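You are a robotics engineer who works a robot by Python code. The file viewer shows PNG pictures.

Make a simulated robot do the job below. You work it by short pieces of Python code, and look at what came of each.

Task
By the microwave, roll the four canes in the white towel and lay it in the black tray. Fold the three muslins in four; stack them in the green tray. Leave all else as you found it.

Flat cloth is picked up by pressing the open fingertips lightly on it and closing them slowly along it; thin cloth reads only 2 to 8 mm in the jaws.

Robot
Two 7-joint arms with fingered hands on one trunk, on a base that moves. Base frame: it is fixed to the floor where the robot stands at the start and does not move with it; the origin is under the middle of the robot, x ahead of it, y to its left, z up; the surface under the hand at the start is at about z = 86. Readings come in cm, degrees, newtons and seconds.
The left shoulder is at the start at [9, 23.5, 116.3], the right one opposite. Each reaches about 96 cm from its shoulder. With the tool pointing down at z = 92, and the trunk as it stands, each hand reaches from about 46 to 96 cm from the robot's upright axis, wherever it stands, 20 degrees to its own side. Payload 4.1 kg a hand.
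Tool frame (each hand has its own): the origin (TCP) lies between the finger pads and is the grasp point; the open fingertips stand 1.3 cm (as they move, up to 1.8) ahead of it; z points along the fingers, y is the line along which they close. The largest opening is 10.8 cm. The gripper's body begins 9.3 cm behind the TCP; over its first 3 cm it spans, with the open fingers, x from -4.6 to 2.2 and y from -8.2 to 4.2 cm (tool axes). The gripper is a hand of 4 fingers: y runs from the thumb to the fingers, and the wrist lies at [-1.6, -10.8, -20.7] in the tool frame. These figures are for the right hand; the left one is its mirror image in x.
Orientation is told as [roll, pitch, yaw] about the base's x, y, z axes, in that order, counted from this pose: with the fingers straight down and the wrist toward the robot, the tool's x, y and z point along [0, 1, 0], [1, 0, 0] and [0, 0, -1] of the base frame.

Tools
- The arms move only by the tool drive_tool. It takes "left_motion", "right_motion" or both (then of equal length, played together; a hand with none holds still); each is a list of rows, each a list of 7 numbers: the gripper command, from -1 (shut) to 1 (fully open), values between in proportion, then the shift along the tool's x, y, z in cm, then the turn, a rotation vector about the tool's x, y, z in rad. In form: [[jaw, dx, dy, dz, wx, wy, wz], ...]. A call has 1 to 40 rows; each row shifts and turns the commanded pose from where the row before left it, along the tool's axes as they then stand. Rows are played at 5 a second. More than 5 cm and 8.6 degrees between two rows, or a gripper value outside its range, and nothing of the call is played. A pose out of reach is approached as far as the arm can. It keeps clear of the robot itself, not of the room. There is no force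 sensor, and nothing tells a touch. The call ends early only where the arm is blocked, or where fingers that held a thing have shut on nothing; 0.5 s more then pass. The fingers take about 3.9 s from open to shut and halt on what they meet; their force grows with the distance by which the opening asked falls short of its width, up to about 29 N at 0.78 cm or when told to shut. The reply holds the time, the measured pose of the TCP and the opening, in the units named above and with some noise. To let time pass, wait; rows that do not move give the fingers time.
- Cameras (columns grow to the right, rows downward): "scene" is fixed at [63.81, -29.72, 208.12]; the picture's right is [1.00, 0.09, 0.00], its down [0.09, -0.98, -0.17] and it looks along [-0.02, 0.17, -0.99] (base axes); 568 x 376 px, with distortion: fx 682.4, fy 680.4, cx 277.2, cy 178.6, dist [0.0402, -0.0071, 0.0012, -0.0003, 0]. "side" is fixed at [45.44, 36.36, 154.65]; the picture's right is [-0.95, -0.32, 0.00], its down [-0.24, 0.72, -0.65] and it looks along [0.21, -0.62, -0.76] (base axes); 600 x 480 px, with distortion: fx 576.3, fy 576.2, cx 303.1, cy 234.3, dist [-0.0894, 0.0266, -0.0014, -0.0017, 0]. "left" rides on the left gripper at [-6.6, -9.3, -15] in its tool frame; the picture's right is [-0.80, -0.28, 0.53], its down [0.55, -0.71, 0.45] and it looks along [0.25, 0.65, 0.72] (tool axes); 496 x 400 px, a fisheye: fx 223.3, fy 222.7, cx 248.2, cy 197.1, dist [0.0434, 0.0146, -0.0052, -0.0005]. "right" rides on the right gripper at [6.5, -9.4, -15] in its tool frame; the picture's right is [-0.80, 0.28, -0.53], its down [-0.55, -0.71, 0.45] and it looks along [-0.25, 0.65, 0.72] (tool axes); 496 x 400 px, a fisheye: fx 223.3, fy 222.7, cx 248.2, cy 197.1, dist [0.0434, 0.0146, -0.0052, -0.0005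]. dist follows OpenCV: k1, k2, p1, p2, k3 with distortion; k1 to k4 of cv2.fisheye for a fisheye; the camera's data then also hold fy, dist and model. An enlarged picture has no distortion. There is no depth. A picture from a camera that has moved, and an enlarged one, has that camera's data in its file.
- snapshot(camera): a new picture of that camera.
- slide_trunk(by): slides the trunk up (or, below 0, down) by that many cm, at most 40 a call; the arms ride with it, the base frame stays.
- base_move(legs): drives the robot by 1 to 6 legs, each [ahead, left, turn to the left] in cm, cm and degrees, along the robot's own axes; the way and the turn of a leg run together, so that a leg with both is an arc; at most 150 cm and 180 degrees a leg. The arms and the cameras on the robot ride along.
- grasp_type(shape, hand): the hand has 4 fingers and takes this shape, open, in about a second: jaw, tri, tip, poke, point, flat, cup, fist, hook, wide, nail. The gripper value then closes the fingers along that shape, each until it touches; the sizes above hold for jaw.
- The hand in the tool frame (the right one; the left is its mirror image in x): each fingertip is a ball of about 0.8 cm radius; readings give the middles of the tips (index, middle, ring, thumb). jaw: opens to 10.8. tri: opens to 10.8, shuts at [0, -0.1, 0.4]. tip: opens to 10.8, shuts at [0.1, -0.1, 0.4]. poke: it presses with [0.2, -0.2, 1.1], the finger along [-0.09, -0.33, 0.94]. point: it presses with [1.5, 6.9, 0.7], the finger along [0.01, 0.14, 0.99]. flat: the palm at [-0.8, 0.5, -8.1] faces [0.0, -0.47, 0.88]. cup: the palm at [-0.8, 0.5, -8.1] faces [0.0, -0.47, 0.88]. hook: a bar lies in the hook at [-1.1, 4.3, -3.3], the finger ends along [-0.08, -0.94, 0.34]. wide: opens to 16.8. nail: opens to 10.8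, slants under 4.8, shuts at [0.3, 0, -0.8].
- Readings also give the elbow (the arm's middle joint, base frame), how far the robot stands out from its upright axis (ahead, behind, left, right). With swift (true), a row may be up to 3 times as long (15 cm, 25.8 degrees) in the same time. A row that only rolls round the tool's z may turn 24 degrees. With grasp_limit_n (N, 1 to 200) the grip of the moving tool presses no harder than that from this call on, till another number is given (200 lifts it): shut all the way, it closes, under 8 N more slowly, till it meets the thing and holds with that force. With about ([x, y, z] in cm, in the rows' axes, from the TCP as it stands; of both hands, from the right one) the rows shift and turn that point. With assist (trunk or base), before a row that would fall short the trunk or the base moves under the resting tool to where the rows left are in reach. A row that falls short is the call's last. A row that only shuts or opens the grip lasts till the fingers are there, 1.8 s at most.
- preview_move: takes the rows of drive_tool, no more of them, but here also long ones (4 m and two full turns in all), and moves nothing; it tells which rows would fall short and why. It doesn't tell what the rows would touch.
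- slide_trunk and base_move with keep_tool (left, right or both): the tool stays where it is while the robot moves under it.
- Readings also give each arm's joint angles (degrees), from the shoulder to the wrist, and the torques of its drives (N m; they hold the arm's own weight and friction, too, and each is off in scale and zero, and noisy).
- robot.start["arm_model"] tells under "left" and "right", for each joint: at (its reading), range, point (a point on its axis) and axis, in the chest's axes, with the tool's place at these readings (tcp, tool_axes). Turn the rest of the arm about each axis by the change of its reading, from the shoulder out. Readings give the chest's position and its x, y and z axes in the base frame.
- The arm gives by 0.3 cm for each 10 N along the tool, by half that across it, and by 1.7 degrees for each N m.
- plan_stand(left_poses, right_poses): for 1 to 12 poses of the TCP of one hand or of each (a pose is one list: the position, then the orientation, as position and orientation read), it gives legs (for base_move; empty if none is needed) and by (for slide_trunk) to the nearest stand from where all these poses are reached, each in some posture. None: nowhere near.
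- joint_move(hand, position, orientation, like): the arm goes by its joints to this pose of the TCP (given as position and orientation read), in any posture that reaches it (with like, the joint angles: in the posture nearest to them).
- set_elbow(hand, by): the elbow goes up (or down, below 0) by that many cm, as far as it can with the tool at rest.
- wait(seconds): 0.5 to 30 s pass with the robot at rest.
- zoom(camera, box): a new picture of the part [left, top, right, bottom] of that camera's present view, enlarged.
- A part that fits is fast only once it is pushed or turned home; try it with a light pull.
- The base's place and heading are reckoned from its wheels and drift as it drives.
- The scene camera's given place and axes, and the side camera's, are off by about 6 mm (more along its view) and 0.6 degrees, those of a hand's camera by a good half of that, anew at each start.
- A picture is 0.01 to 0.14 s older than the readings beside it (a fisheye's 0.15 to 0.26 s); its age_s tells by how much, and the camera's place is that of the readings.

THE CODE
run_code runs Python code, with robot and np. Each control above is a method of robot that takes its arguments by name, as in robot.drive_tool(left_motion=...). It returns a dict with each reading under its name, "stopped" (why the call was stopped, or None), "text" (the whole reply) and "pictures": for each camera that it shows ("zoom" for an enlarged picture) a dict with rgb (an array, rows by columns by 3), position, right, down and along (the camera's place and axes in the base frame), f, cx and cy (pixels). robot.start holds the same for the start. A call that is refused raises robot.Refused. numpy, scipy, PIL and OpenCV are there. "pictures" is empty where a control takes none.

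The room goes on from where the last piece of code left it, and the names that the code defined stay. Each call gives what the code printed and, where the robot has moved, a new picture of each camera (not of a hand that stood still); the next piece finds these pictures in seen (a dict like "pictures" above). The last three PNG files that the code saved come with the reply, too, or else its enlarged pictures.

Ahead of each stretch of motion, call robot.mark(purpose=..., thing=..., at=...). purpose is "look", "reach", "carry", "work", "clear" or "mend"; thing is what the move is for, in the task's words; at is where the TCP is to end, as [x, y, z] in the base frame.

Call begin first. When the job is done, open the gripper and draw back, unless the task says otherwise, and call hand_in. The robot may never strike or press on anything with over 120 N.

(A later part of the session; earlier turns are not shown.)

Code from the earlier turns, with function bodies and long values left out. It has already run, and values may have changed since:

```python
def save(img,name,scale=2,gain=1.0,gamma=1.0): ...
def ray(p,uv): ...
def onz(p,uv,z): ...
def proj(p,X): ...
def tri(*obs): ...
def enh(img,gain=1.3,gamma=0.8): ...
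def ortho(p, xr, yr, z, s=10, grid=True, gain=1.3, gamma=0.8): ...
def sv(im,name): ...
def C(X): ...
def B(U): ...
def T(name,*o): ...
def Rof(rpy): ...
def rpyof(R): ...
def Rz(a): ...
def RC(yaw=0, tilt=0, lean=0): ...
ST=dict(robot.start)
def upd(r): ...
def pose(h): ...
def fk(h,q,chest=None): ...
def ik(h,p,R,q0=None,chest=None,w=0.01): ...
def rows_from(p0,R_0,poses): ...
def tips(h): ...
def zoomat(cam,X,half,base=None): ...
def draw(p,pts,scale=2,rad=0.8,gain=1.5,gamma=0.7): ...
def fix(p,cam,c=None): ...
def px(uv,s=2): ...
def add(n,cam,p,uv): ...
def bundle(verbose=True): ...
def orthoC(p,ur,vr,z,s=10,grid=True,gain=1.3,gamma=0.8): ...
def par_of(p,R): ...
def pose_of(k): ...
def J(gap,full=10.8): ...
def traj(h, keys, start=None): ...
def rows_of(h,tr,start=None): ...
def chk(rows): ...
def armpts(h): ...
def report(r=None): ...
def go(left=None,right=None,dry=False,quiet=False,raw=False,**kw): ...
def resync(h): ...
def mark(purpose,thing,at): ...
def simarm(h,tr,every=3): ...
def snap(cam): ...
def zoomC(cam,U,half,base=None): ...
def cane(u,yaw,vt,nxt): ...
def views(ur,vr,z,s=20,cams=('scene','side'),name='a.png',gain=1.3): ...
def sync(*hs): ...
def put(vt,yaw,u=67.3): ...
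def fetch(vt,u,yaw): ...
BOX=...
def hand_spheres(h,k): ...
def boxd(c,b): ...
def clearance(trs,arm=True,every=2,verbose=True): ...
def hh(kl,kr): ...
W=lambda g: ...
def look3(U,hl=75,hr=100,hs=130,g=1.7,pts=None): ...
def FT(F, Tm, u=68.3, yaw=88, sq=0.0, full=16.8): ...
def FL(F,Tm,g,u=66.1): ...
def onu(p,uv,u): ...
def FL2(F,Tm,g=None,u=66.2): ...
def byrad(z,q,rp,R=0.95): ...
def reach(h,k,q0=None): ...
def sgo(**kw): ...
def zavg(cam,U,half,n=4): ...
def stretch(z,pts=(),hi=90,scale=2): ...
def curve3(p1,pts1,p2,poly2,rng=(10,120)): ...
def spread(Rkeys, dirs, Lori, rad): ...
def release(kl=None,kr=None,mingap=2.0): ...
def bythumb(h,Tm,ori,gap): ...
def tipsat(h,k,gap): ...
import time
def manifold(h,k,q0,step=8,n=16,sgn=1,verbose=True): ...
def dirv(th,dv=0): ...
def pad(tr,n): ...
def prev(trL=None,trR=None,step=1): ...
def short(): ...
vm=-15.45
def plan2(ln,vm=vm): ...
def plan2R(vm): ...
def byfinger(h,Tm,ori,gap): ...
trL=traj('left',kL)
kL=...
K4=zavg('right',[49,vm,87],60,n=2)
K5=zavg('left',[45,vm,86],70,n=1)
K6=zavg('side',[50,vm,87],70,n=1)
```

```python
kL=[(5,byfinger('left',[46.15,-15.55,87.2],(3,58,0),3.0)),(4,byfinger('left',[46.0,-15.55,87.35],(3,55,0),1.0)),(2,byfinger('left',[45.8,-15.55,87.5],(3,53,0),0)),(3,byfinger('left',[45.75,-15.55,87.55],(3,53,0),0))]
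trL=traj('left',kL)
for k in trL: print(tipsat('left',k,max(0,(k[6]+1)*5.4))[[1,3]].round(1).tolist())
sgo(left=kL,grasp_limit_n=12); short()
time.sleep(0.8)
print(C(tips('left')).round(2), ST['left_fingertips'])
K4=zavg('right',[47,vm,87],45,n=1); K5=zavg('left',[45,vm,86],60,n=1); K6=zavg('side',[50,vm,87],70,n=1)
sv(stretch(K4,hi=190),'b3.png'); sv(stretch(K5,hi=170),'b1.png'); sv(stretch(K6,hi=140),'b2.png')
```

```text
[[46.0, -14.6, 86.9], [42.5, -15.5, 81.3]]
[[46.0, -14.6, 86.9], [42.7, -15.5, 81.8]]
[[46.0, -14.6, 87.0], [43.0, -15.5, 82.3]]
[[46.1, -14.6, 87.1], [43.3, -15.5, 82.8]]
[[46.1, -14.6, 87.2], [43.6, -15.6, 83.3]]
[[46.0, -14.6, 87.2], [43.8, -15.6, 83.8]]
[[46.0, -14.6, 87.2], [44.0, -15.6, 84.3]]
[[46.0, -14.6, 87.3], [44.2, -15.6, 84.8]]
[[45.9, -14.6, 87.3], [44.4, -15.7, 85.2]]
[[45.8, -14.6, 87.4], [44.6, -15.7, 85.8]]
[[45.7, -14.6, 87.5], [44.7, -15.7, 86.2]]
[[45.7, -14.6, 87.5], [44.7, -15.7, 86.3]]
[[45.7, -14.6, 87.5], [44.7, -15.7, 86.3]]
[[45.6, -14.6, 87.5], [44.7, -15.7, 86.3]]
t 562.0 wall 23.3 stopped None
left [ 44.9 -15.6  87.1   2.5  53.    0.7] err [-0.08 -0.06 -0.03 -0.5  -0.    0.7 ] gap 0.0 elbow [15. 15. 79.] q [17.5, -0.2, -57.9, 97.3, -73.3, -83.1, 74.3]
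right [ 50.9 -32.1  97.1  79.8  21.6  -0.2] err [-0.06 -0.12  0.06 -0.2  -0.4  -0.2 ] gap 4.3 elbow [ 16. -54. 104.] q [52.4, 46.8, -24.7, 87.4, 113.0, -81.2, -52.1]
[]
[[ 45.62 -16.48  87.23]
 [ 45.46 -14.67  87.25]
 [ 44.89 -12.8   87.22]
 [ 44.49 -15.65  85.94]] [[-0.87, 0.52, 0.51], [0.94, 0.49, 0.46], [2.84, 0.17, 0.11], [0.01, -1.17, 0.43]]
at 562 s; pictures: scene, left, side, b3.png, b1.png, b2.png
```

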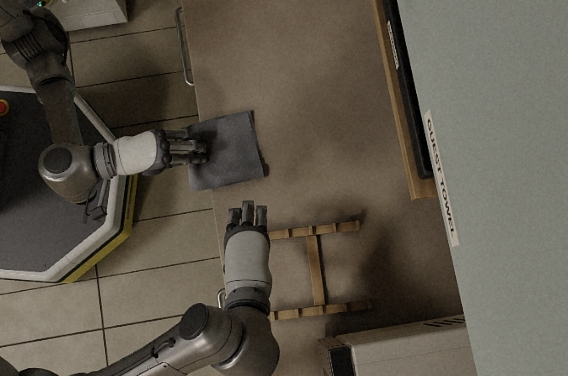

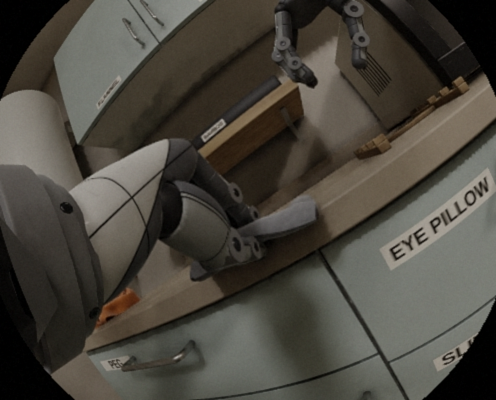

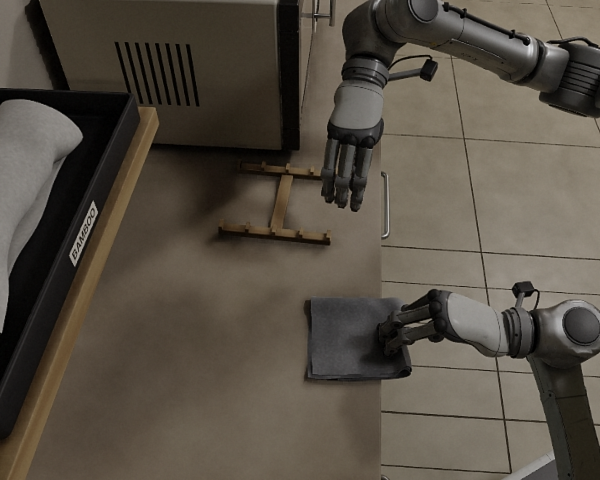

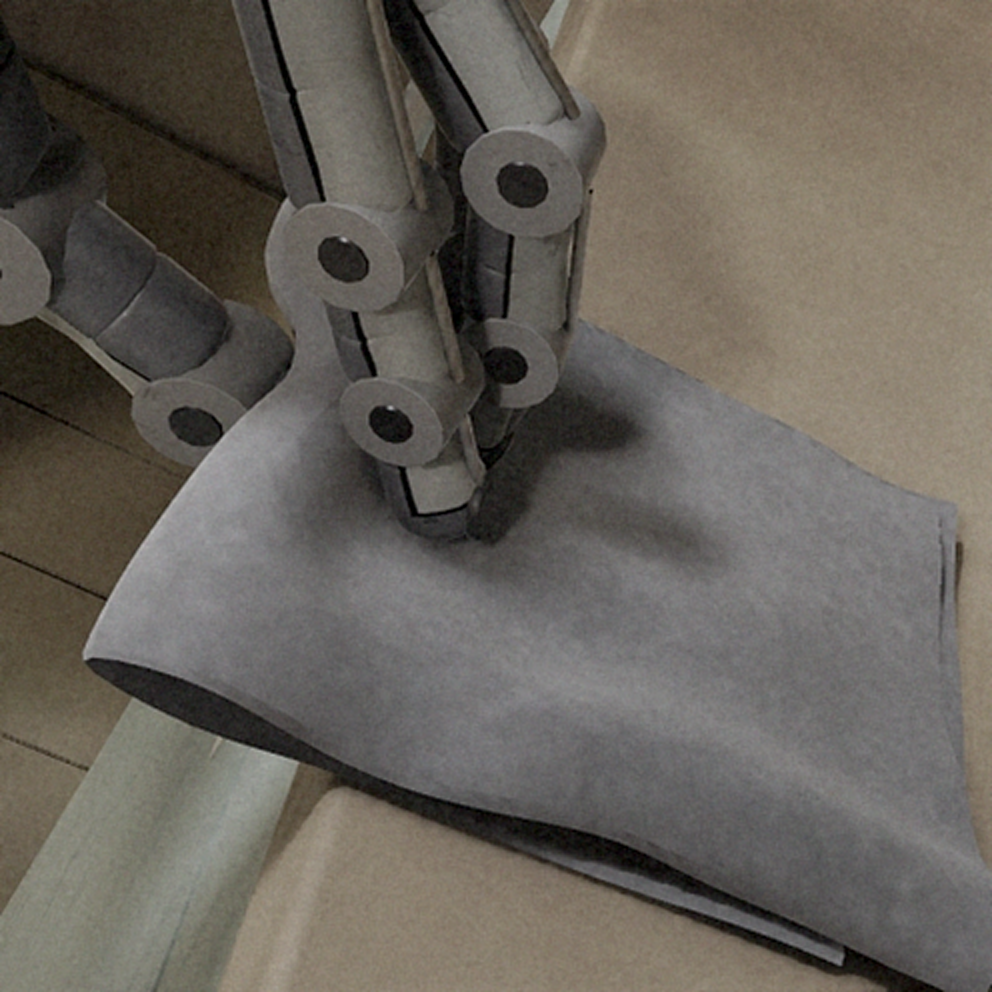

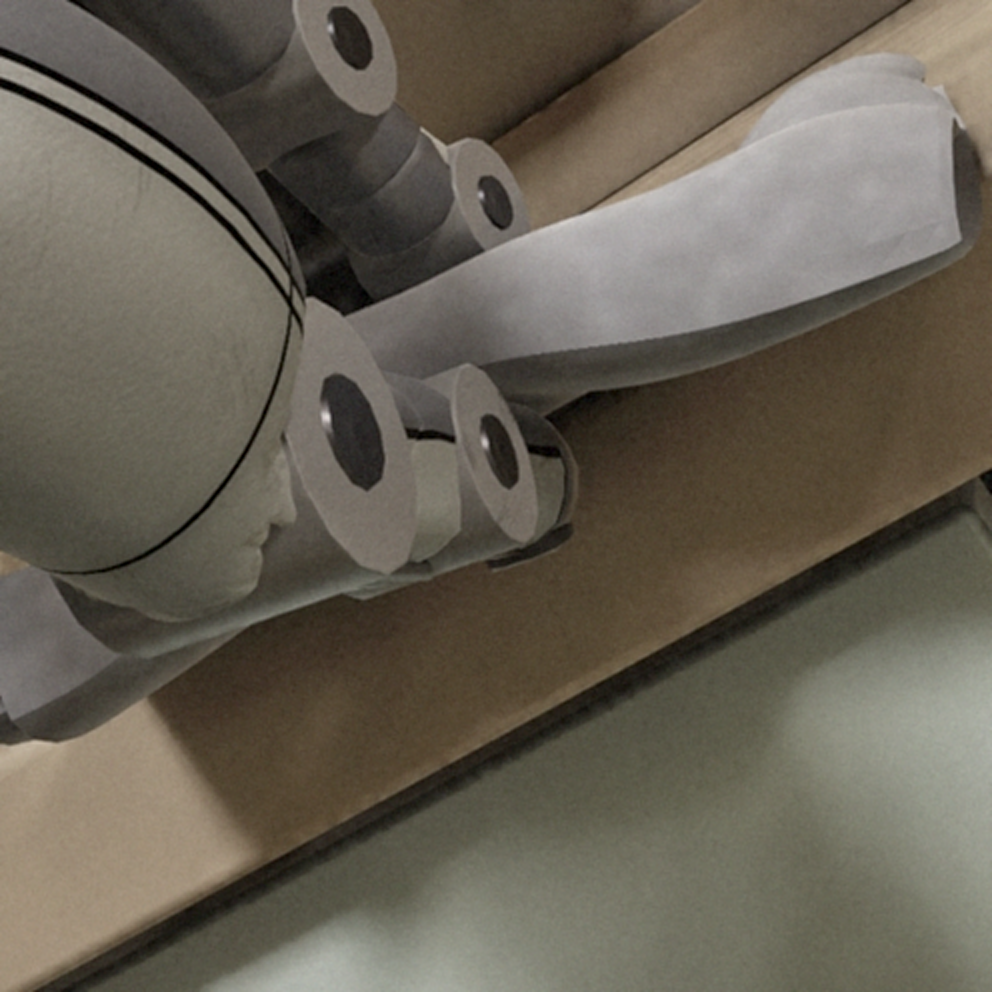

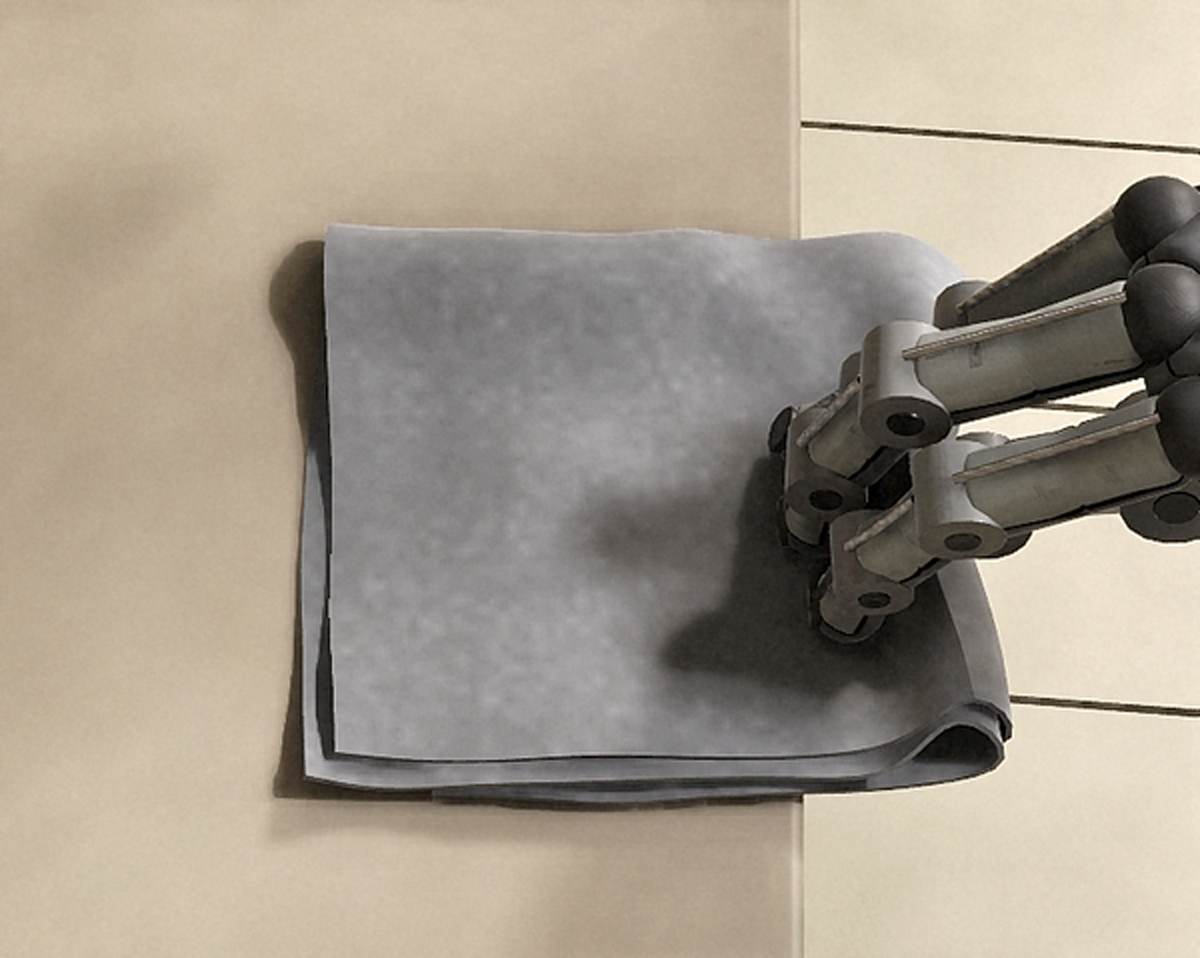

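```python
kL=[(4,[45.6,-14.8,92,3,52,0,-1]),(5,[50,-8,102,2,48,0,-1]),(7,[59,7,114,0,35,0,-1]),(8,[70,23,125.5,0,26,0,-1])]
trL=traj('left',kL); print(chk(rows_of('left',trL)))
for k in ('grey','teal'): BOX.pop(k,None)
print(BOX)
clearance({'left':trL}); 
kW=[(3,[77,24.7,122.5,0,29,0,-1]),(4,[86.3,24.8,120,0,30,0,-1]),(3,[89.7,25,117,0,24,0,-1]),(3,[91.2,25.1,114.4,0,17,0,-1])]
full=traj('left',kL+kW); clearance({'left':full})
prev(full,None)
```

```text
(np.float64(3.75), np.float64(2.19))
{'shelf': ([77.1, -32.5, 107.4], [104, 38, 109.9]), 'btray': ([77.8, -30.5, 109.9], [98.5, 11, 113.9]), 'gtray': ([77.7, 14.2, 109.9], [98, 35.3, 113.4]), 'mw': ([61, -100, 86], [100, -50.8, 115.2]), 'cab': ([72, -100, 139.8], [104, 60, 220]), 'wall': ([103, -200, 0], [120, 200, 250]), 'counter': ([46, -200, 80], [104, 36.6, 85.9]), 'orange': ([49, 24, 86], [64, 37, 91])}
close: {} hands (17.8, 4, (np.int64(4), np.int64(4)))
close: {('left', 'cab'): (2.1, 32, 9)} hands (17.8, 4, (np.int64(4), np.int64(4)))
['every row is in reach']
at 562 s; pictures: scene, side
```

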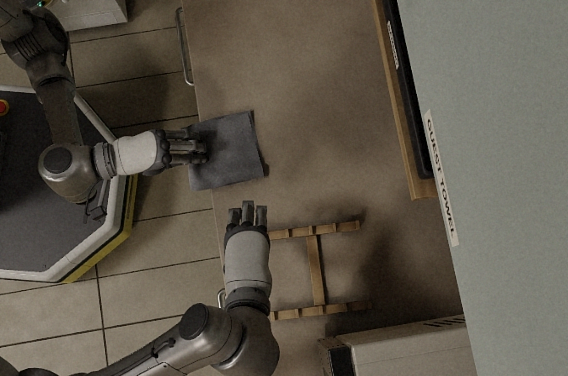

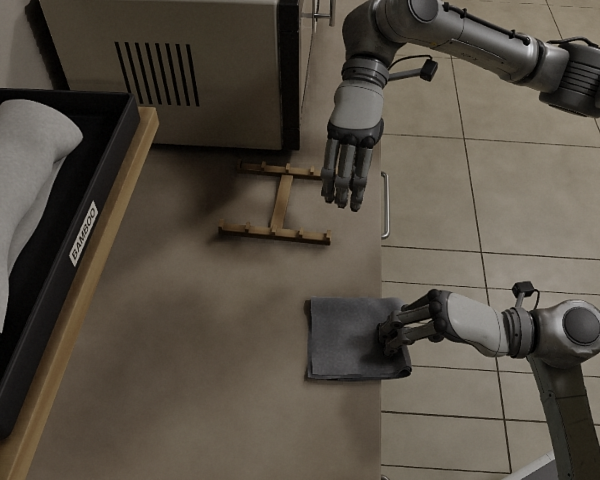

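```python
mark('carry','grey muslin',[91.2,25.1,114.4])
sgo(left=kL,grasp_limit_n=12); short()
time.sleep(2)
M1=zavg('left',[86,24.5,112],75,n=2); M2=zavg('right',[71,23,119],40,n=2); M3=zavg('left',[72,23,119],110,n=1)
sv(stretch(M1,hi=230),'b1.png'); sv(stretch(M2,hi=190),'b2.png'); sv(stretch(M3,hi=230),'b3.png')
```

```text
t 568.1 wall 44.6 stopped None
left [ 69.9  23.  125.4  -0.   26.2   0.2] err [-0.07 -0.02 -0.15 -0.    0.2   0.2 ] gap 0.0 elbow [ 42.  26. 107.] q [64.3, 31.4, 9.6, 102.3, 9.8, -107.5, 13.7]
right [ 51.  -32.   97.1  79.8  21.6  -0.2] err [-0.02 -0.04  0.07 -0.2  -0.4  -0.2 ] gap 4.3 elbow [ 16. -54. 104.] q [52.2, 47.0, -24.6, 87.7, 113.1, -81.1, -52.0]
[]
at 568 s; pictures: scene, left, side, b1.png, b2.png, b3.png
```

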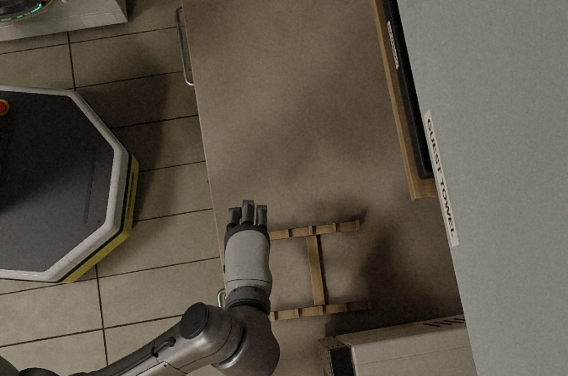

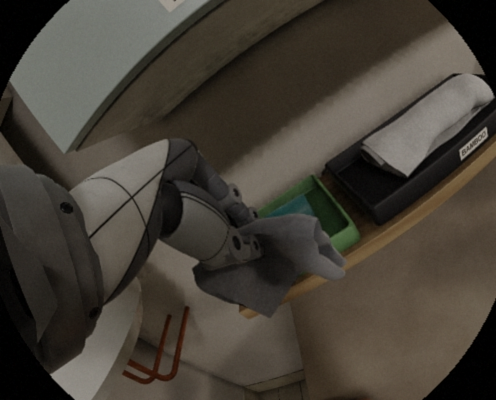

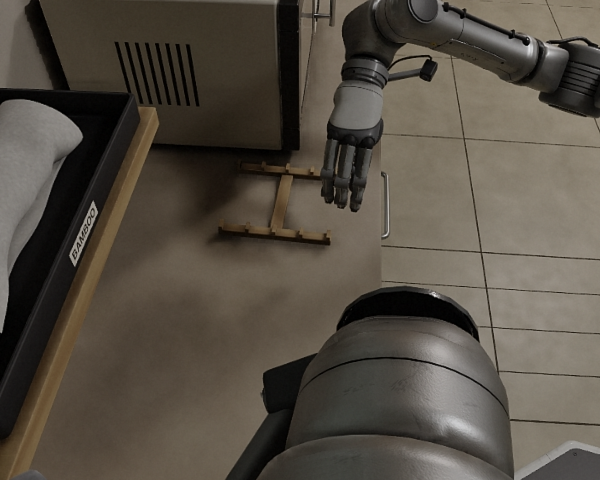

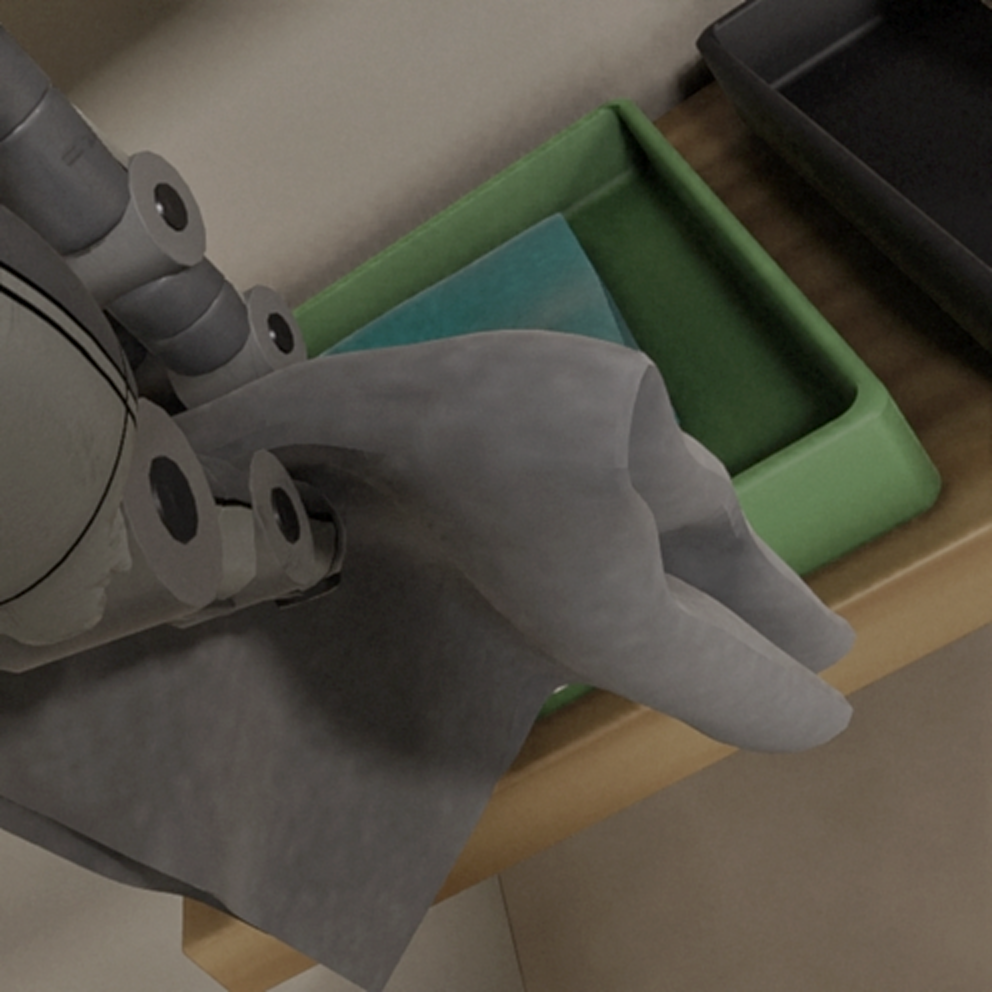

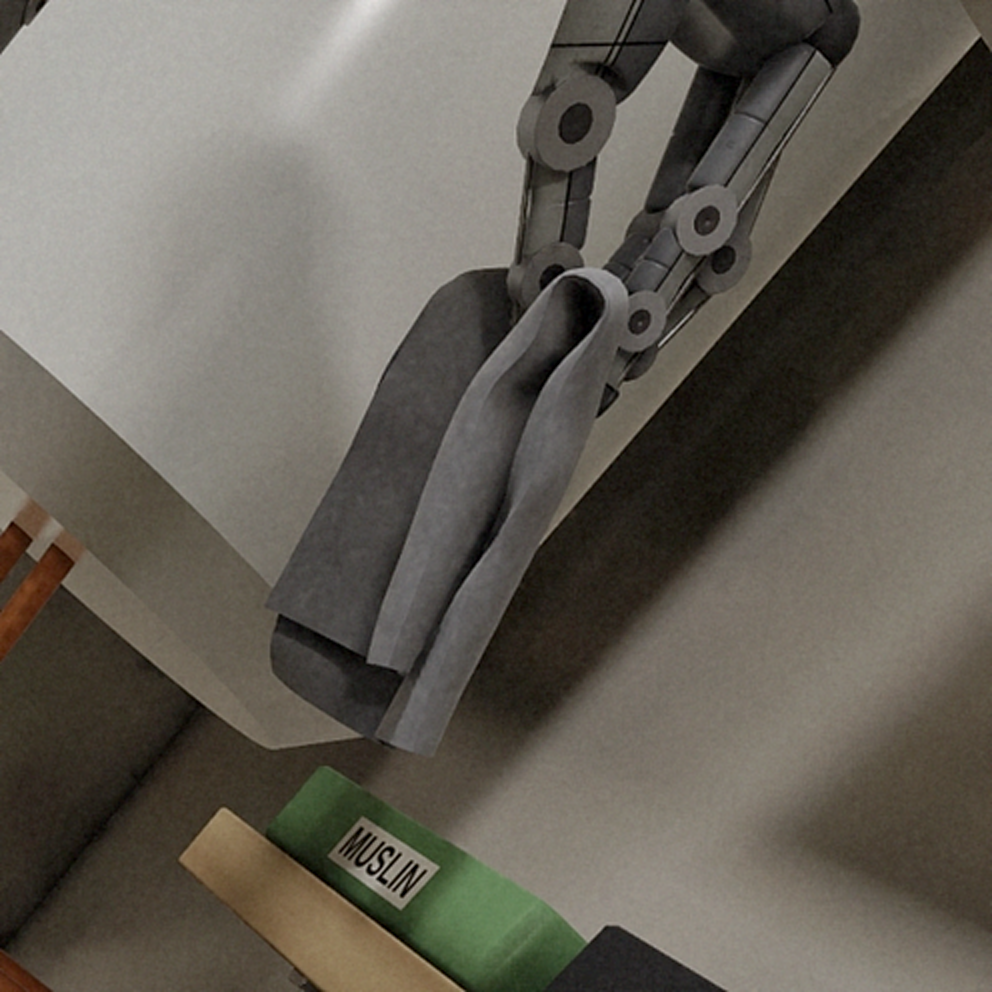

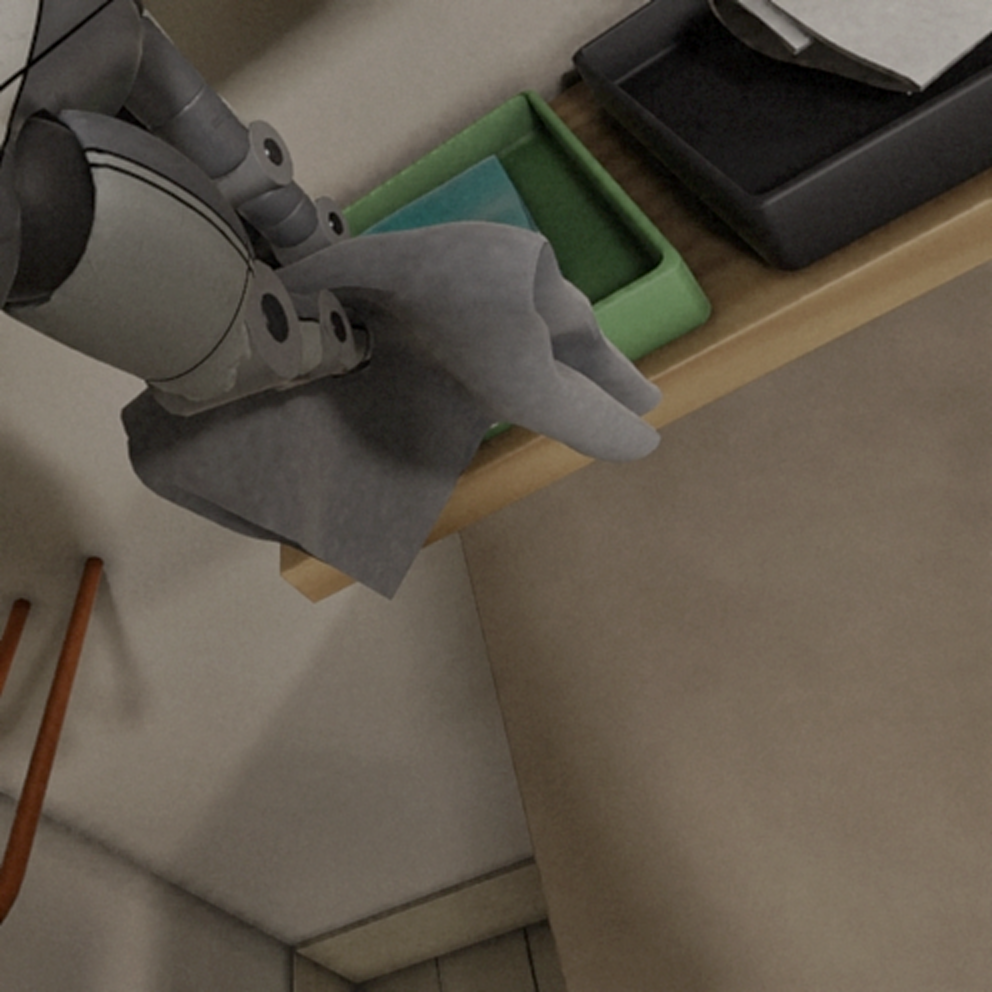

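```python
T('short R',(M1,px((850,712))),(M2,px((368,662))))
T('long R',(M1,px((853,636))),(M2,px((434,754))))
T('short L',(M1,px((380,990))),(M2,px((264,606))))
T('spine R',(M1,px((650,360))),(M2,px((590,270))))
for q,z in [((561,214),112),((561,214),111.3),((330,353),112),((620,100),113.2),((880,385),113.2)]: print(q,z,C(onz(M1,px(q),z)).round(1))
```

```text
short R [ 63.04  33.94 115.35] ctr [ 69.28  18.04 115.35] [0.32, 0.32]
long R [ 66.05  33.77 114.36] ctr [ 72.17  17.17 114.36] [0.3, 0.3]
short L [ 60.27  43.06 115.33] ctr [ 68.75  27.56 115.33] [0.1, 0.1]
spine R [ 60.31  32.34 125.69] ctr [ 66.25  17.14 125.69] [0.25, 0.25]
(561, 214) 112 [[ 95.2  18.2 112. ]]
(561, 214) 111.3 [[ 96.4  18.3 111.3]]
(330, 353) 112 [[ 95.8  28.2 112. ]]
(620, 100) 113.2 [[ 97.8  14.3 113.2]]
(880, 385) 113.2 [[ 78.4  13.9 113.2]]
at 568 s; pictures: none, as the robot has not moved
```

```python
kW=[(3,[73.8,24.3,122.6,0,28,0,-1]),(3,[79,24.7,121,0,30,0,-1]),(4,[86.2,24.7,119.3,0,30,0,-1]),(3,[88.8,24.7,116.9,0,25,0,-1]),(4,[90.4,24.8,114.6,0,18,0,-1])]
full=traj('left',kW); print(chk(rows_of('left',full))); clearance({'left':full},every=1)
if prev(full,None):
    sgo(left=kW,grasp_limit_n=12); short()
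    time.sleep(2)
    M1=zavg('left',[87,24.5,112],130,n=2); M2=zavg('right',[87,24,114],28,n=3)
    sv(stretch(M1,hi=200),'b1.png'); sv(stretch(M2,hi=150),'b2.png')
```

```text
(np.float64(2.04), np.float64(2.3))
close: {('left', 'cab'): (2.6, 13, 9)} hands (49.0, 16, (np.int64(12), np.int64(4)))
['every row is in reach']
t 572.2 wall 41.7 stopped None
left [9.030e+01 2.480e+01 1.145e+02 1.000e-01 1.780e+01 2.000e-01] err [-0.06  0.03 -0.14  0.1  -0.2   0.2 ] gap 0.0 elbow [ 43.  23. 115.] q [77.2, 33.3, 2.1, 42.1, 13.6, -68.2, 7.9]
right [ 51.  -32.   97.1  79.8  21.6  -0.2] err [-0.03 -0.03  0.07 -0.2  -0.4  -0.2 ] gap 4.3 elbow [ 16. -54. 104.] q [52.1, 47.0, -24.5, 87.8, 113.1, -81.0, -52.0]
[]
at 575 s; pictures: scene, left, side, b1.png, b2.png
```

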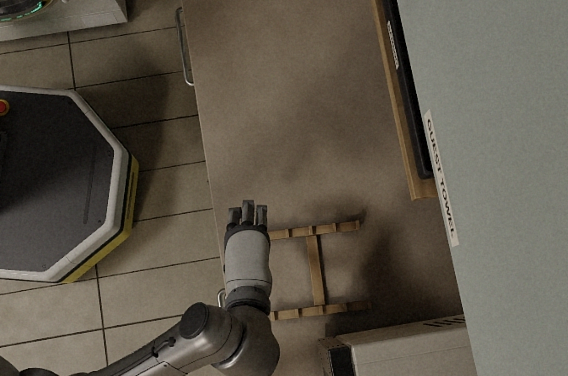

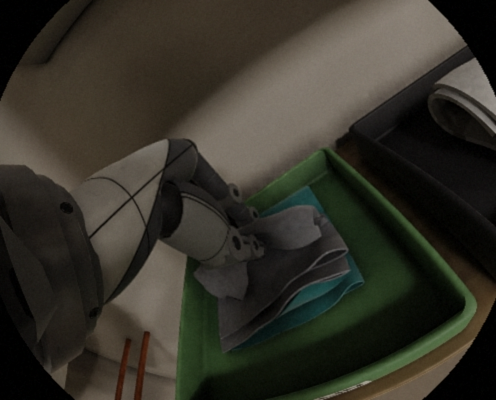

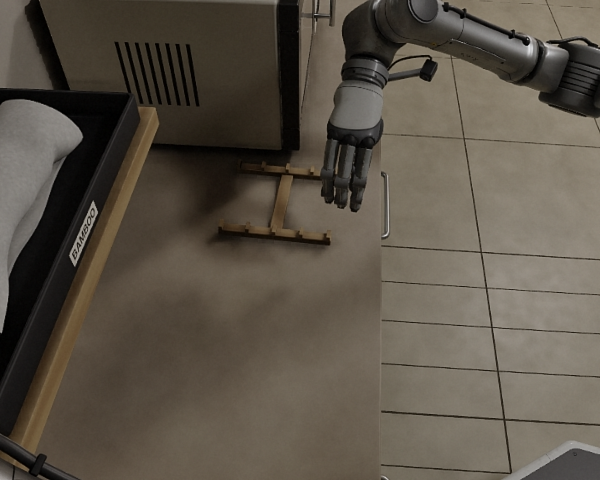

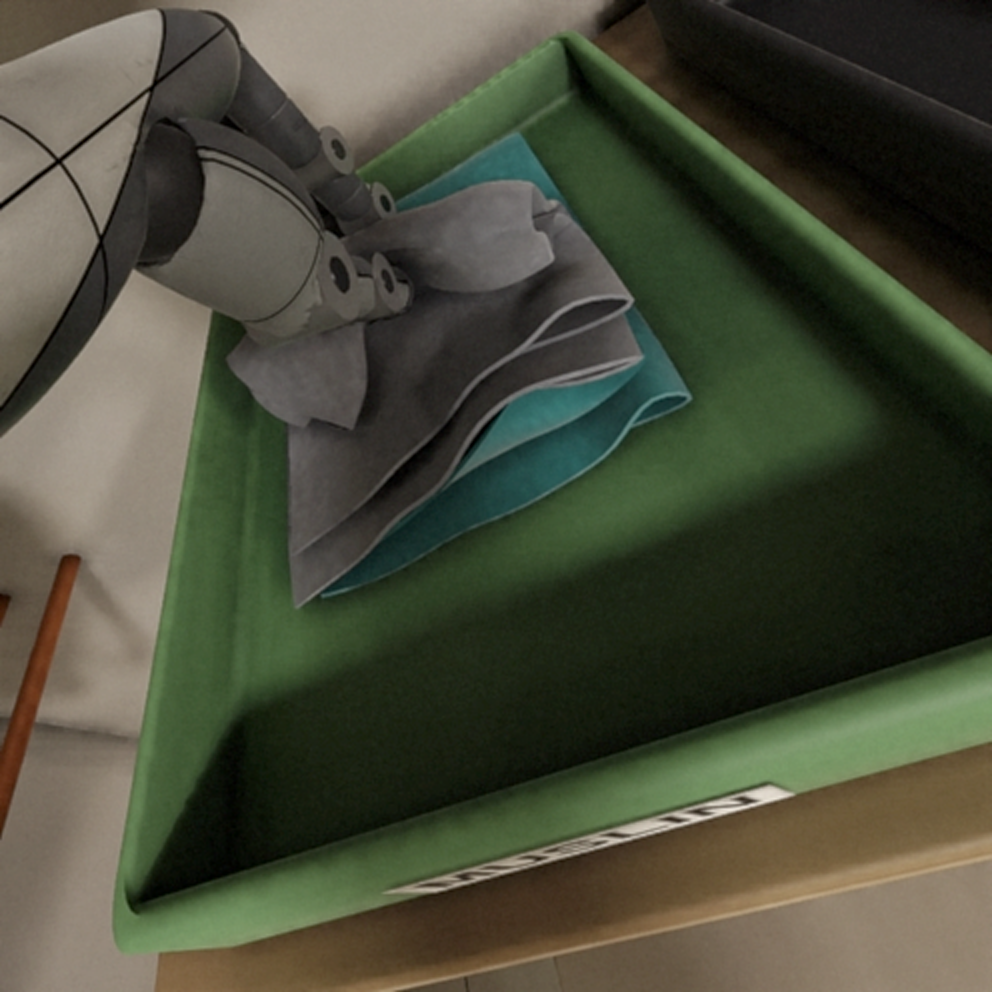

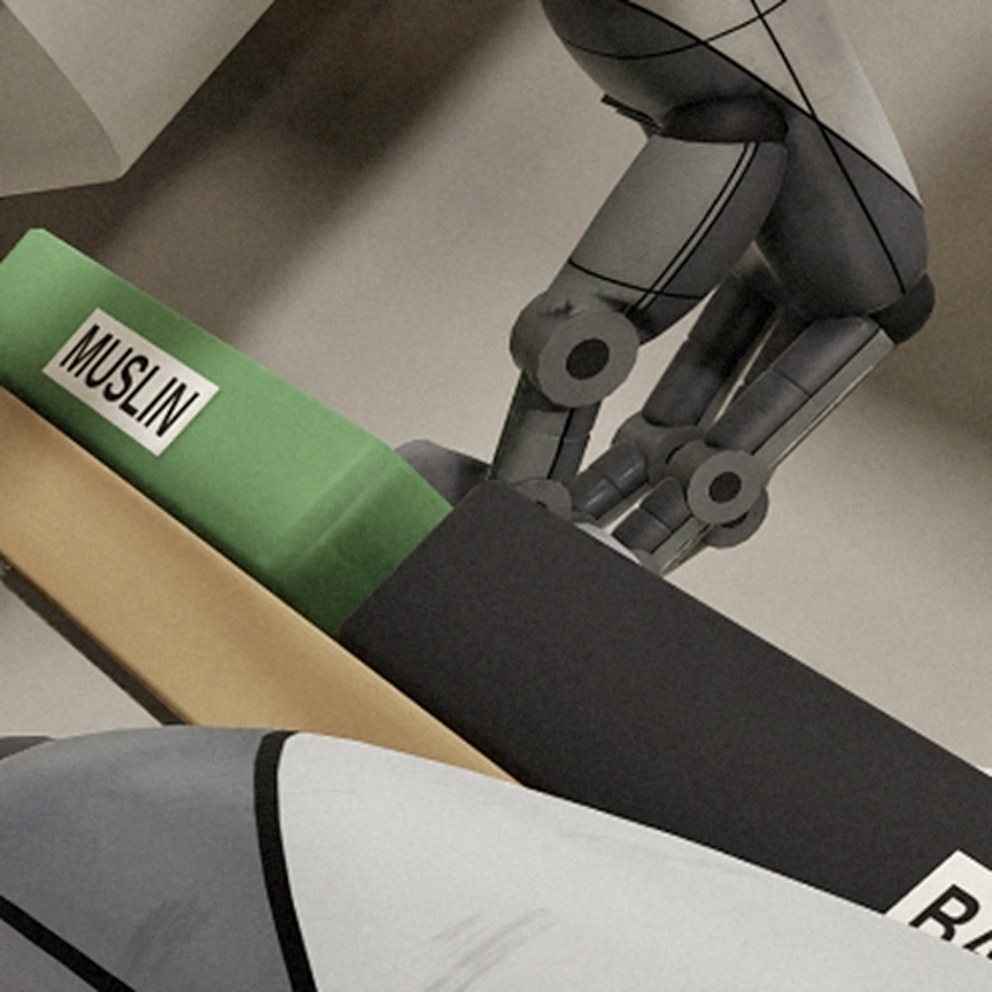

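```python
M3=zavg('left',[85,22,111.5],55,n=4); M4=zavg('left',[85,29,111.5],55,n=4)
sv(stretch(M3,hi=160),'b1.png'); sv(stretch(M4,hi=160),'b2.png')
for q,z in [((691,400),111.3),((321,597),110.7),((520,515),110.7),((642,357),112.3),((297,607),111.2),((633,301),113),((294,555),111.5),((520,133),112),((530,450),111.5),((455,475),111.8),((510,400),112.5)]: print(q,z,C(onz(M1,px(q),z)).round(1))
print(C(M1['position']))
```

```text
(691, 400) 111.3 [[ 83.3  18.4 111.3]]
(321, 597) 110.7 [[ 83.   30.5 110.7]]
(520, 515) 110.7 [[ 82.8  23.7 110.7]]
(642, 357) 112.3 [[ 84.2  18.8 112.3]]
(297, 607) 111.2 [[ 82.8  31.  111.2]]
(633, 301) 113 [[ 85.2  18.2 113. ]]
(294, 555) 111.5 [[ 84.   30.9 111.5]]
(520, 133) 112 [[ 95.2  18.2 112. ]]
(530, 450) 111.5 [[ 83.8  22.6 111.5]]
(455, 475) 111.8 [[ 83.9  24.8 111.8]]
(510, 400) 112.5 [[ 84.7  22.4 112.5]]
[ 76.18  18.16 126.13]
at 580 s; pictures: b1.png, b2.png
```

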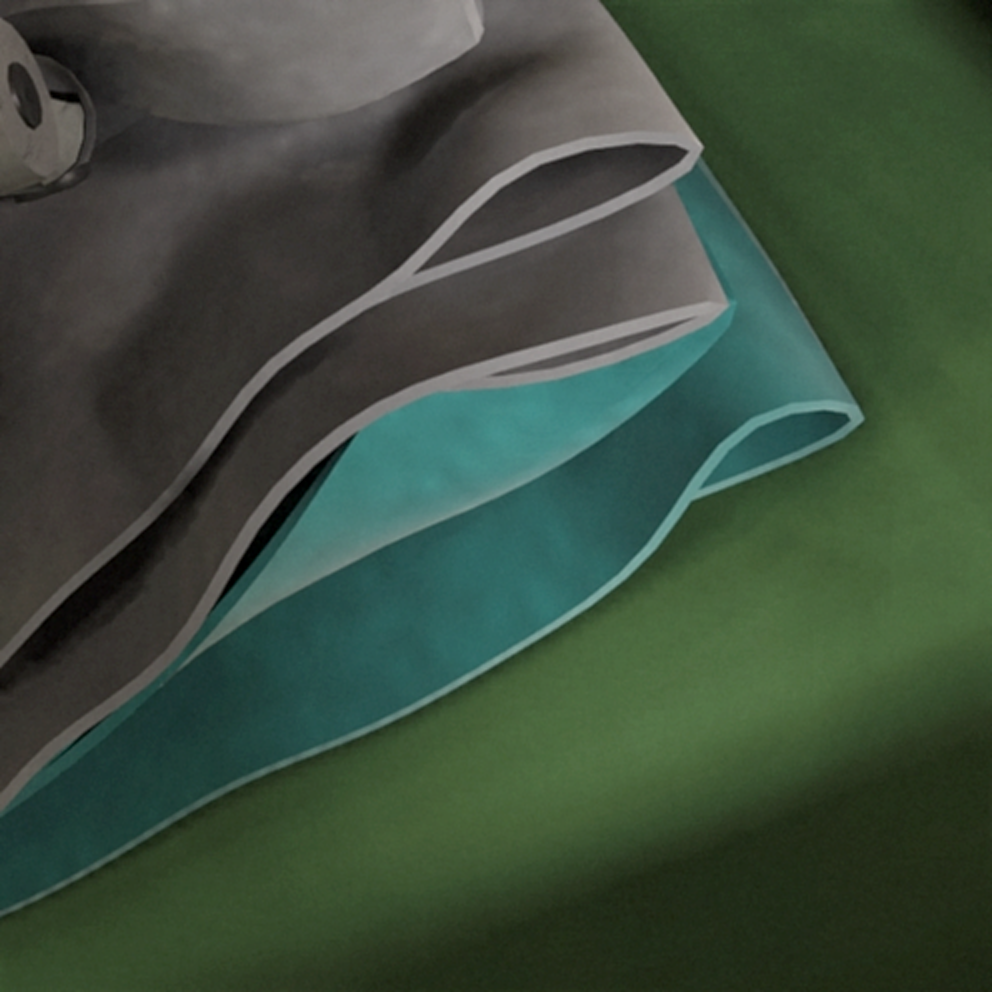

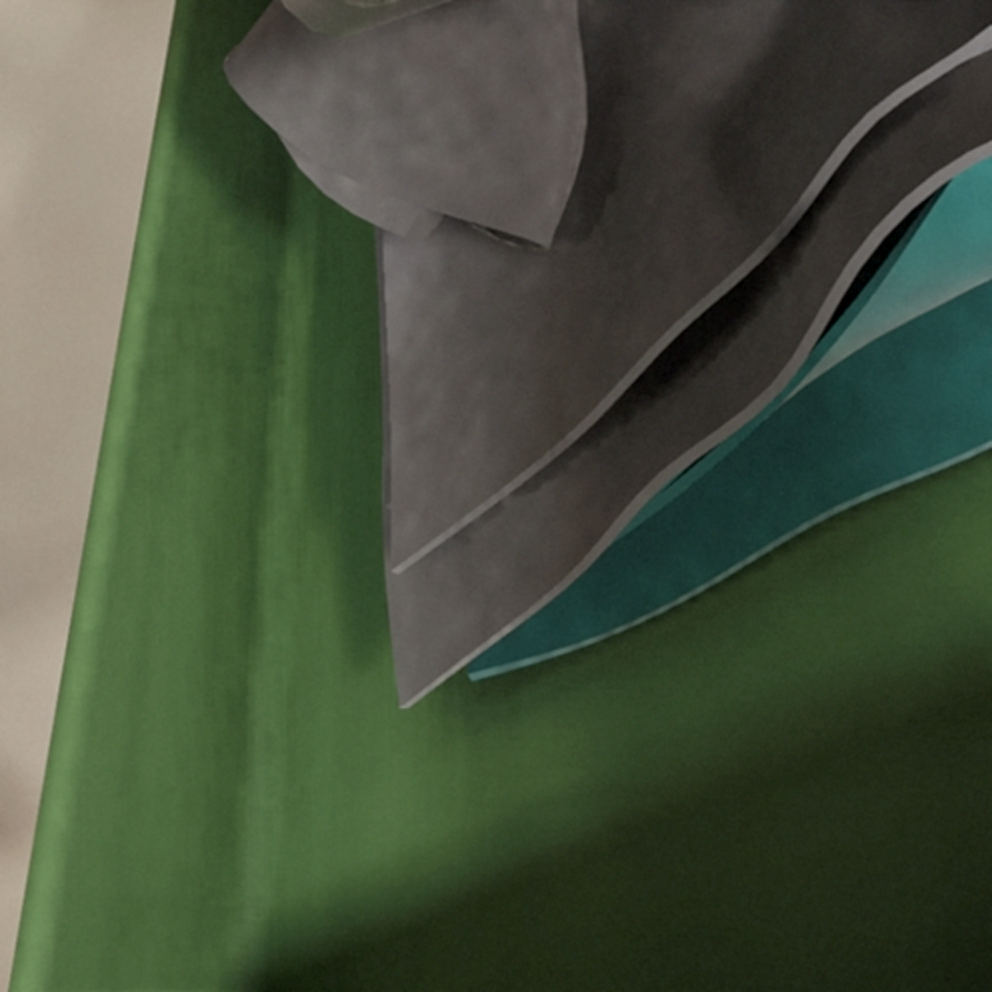

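```python
kW=[(4,[87.8,24.8,119,0,29,0,-1]),(4,[83.3,24.8,122,0,36,0,-1]),(5,[79.8,24.8,124.6,0,40,0,-1])]
full=traj('left',kW); print(chk(rows_of('left',full))); clearance({'left':full},every=1)
if prev(full,None):
    mark('mend','teal muslin edge under the grey muslin',kW[-1][1])
    sgo(left=kW,grasp_limit_n=12); short()
    time.sleep(2.5)
    M1=zavg('left',[83,24.5,114],110,n=2); M2=zavg('right',[81,24,118],32,n=3)
    sv(stretch(M1,hi=200),'b1.png'); sv(stretch(M2,hi=150),'b2.png')
```

```text
(np.float64(1.68), np.float64(3.65))
close: {('left', 'cab'): (2.2, 1, 9)} hands (49.1, 0, (np.int64(12), np.int64(4)))
['every row is in reach']
t 585.2 wall 30.7 stopped None
left [7.970e+01 2.480e+01 1.244e+02 1.000e-01 3.970e+01 1.000e-01] err [-0.06 -0.02 -0.16  0.1  -0.3   0.1 ] gap 0.0 elbow [ 41.  27. 104.] q [60.3, 31.5, 9.5, 90.6, 7.2, -78.8, 12.6]
right [ 51.  -32.   97.1  79.8  21.6  -0.2] err [-0.   -0.02  0.07 -0.2  -0.4  -0.2 ] gap 4.3 elbow [ 16. -54. 104.] q [52.2, 47.0, -24.6, 87.7, 113.1, -81.1, -52.0]
[]
at 586 s; pictures: scene, left, side, b1.png, b2.png
```

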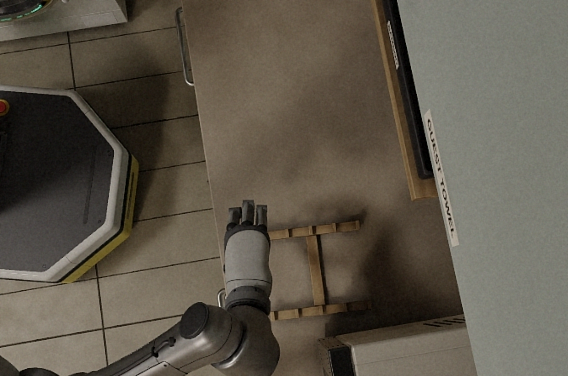

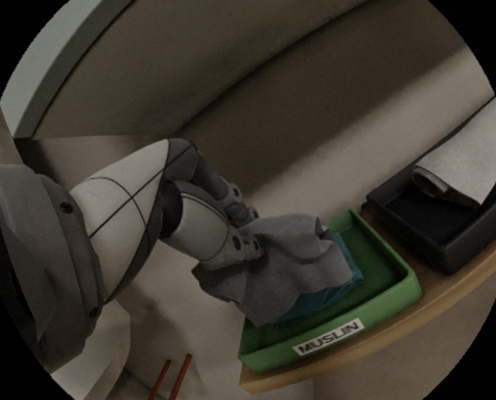

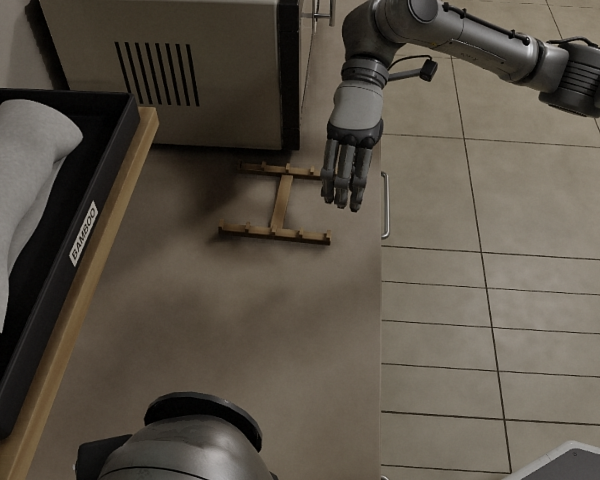

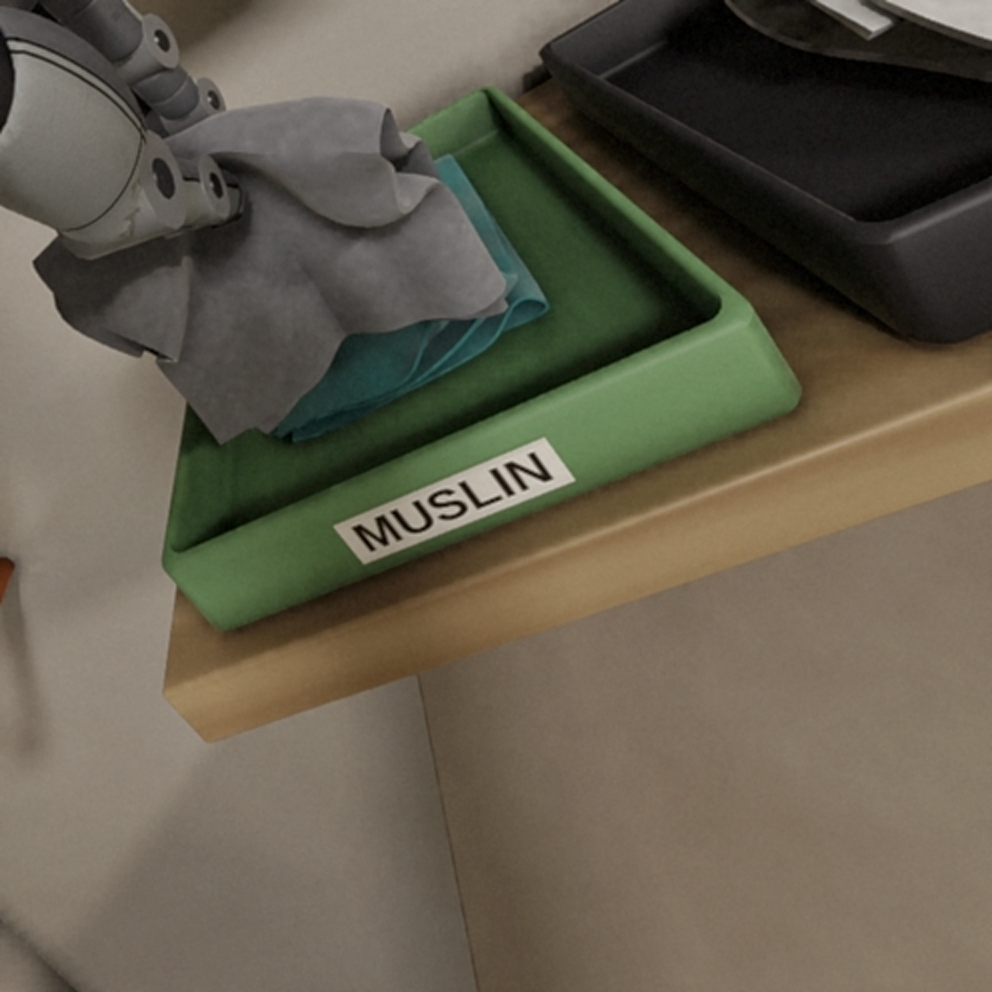

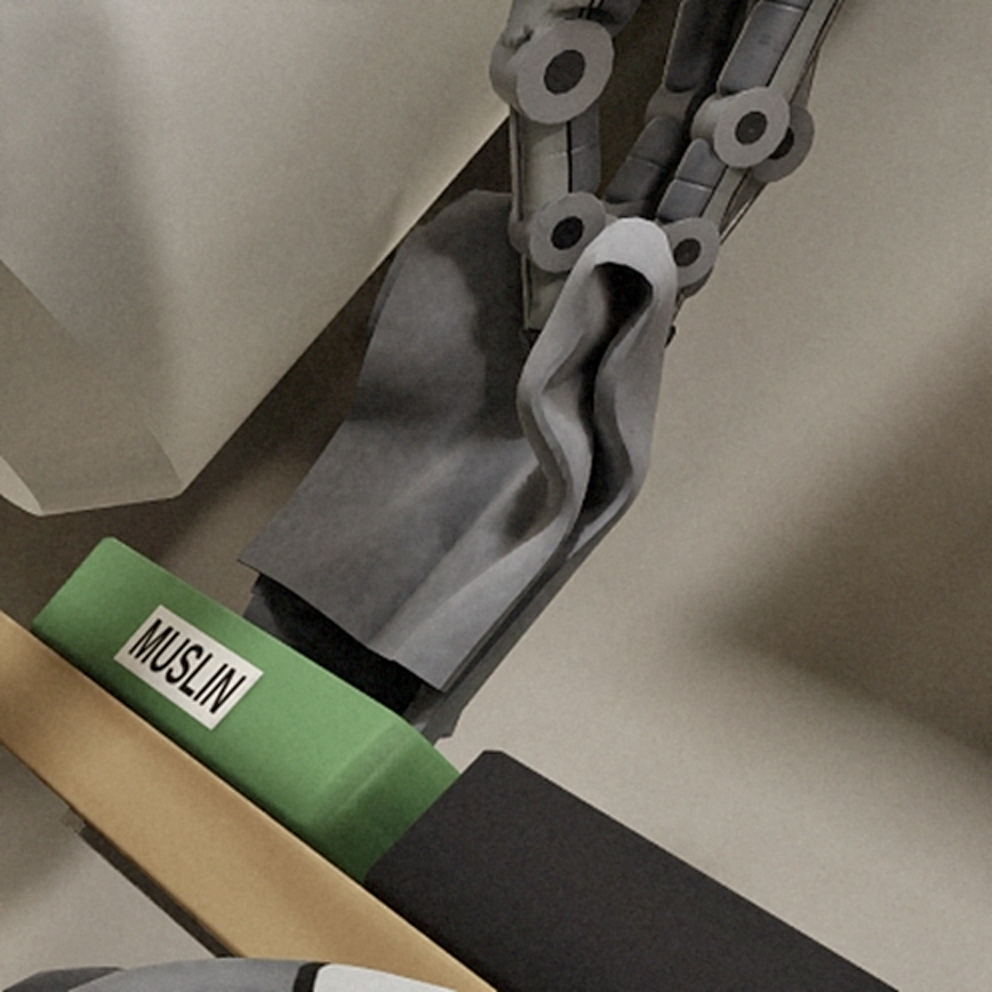

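```python
T('short R',(M1,px((500,305))),(M2,px((445,692))))
T('short L',(M1,px((221,445))),(M2,px((238,560))))
T('spine R',(M1,px((388,108))),(M2,px((625,222))))
M3=zavg('left',[83,24,112],50,n=4); sv(stretch(M3,hi=150),'b1.png')
for q,z in [((548,305),111.3),((293,441),110.7),((275,433),111),((430,382),110.7)]: print(q,z,C(onz(M1,px(q),z)).round(1))
o=C(M2['position']).ravel()
for q,v in [((455,735),19),((415,722),20),((255,585),30),((245,612),29)]:
    d=C(M2['position']+ray(M2,px(q))[0]).ravel()-o; print(q,(o+d*(v-o[1])/d[1]).round(1))
```

```text
short R [ 73.73  38.   114.83] ctr [ 80.63  19.46 114.83] [0.39, 0.39]
short L [ 69.98  48.56 115.1 ] ctr [ 79.49  30.6  115.1 ] [0.01, 0.01]
spine R [ 68.8   36.13 124.39] ctr [ 75.4   18.81 124.39] [0.16, 0.16]
(548, 305) 111.3 [[ 83.2  18.4 111.3]]
(293, 441) 110.7 [[ 83.1  30.3 110.7]]
(275, 433) 111 [[ 83.6  31.  111. ]]
(430, 382) 110.7 [[ 82.9  23.8 110.7]]
(455, 735) [ 82.   19.  114.3]
(415, 722) [ 81.4  20.  113.6]
(255, 585) [ 80.8  30.  114.3]
(245, 612) [ 80.3  29.  114.2]
at 586 s; pictures: b1.png
```

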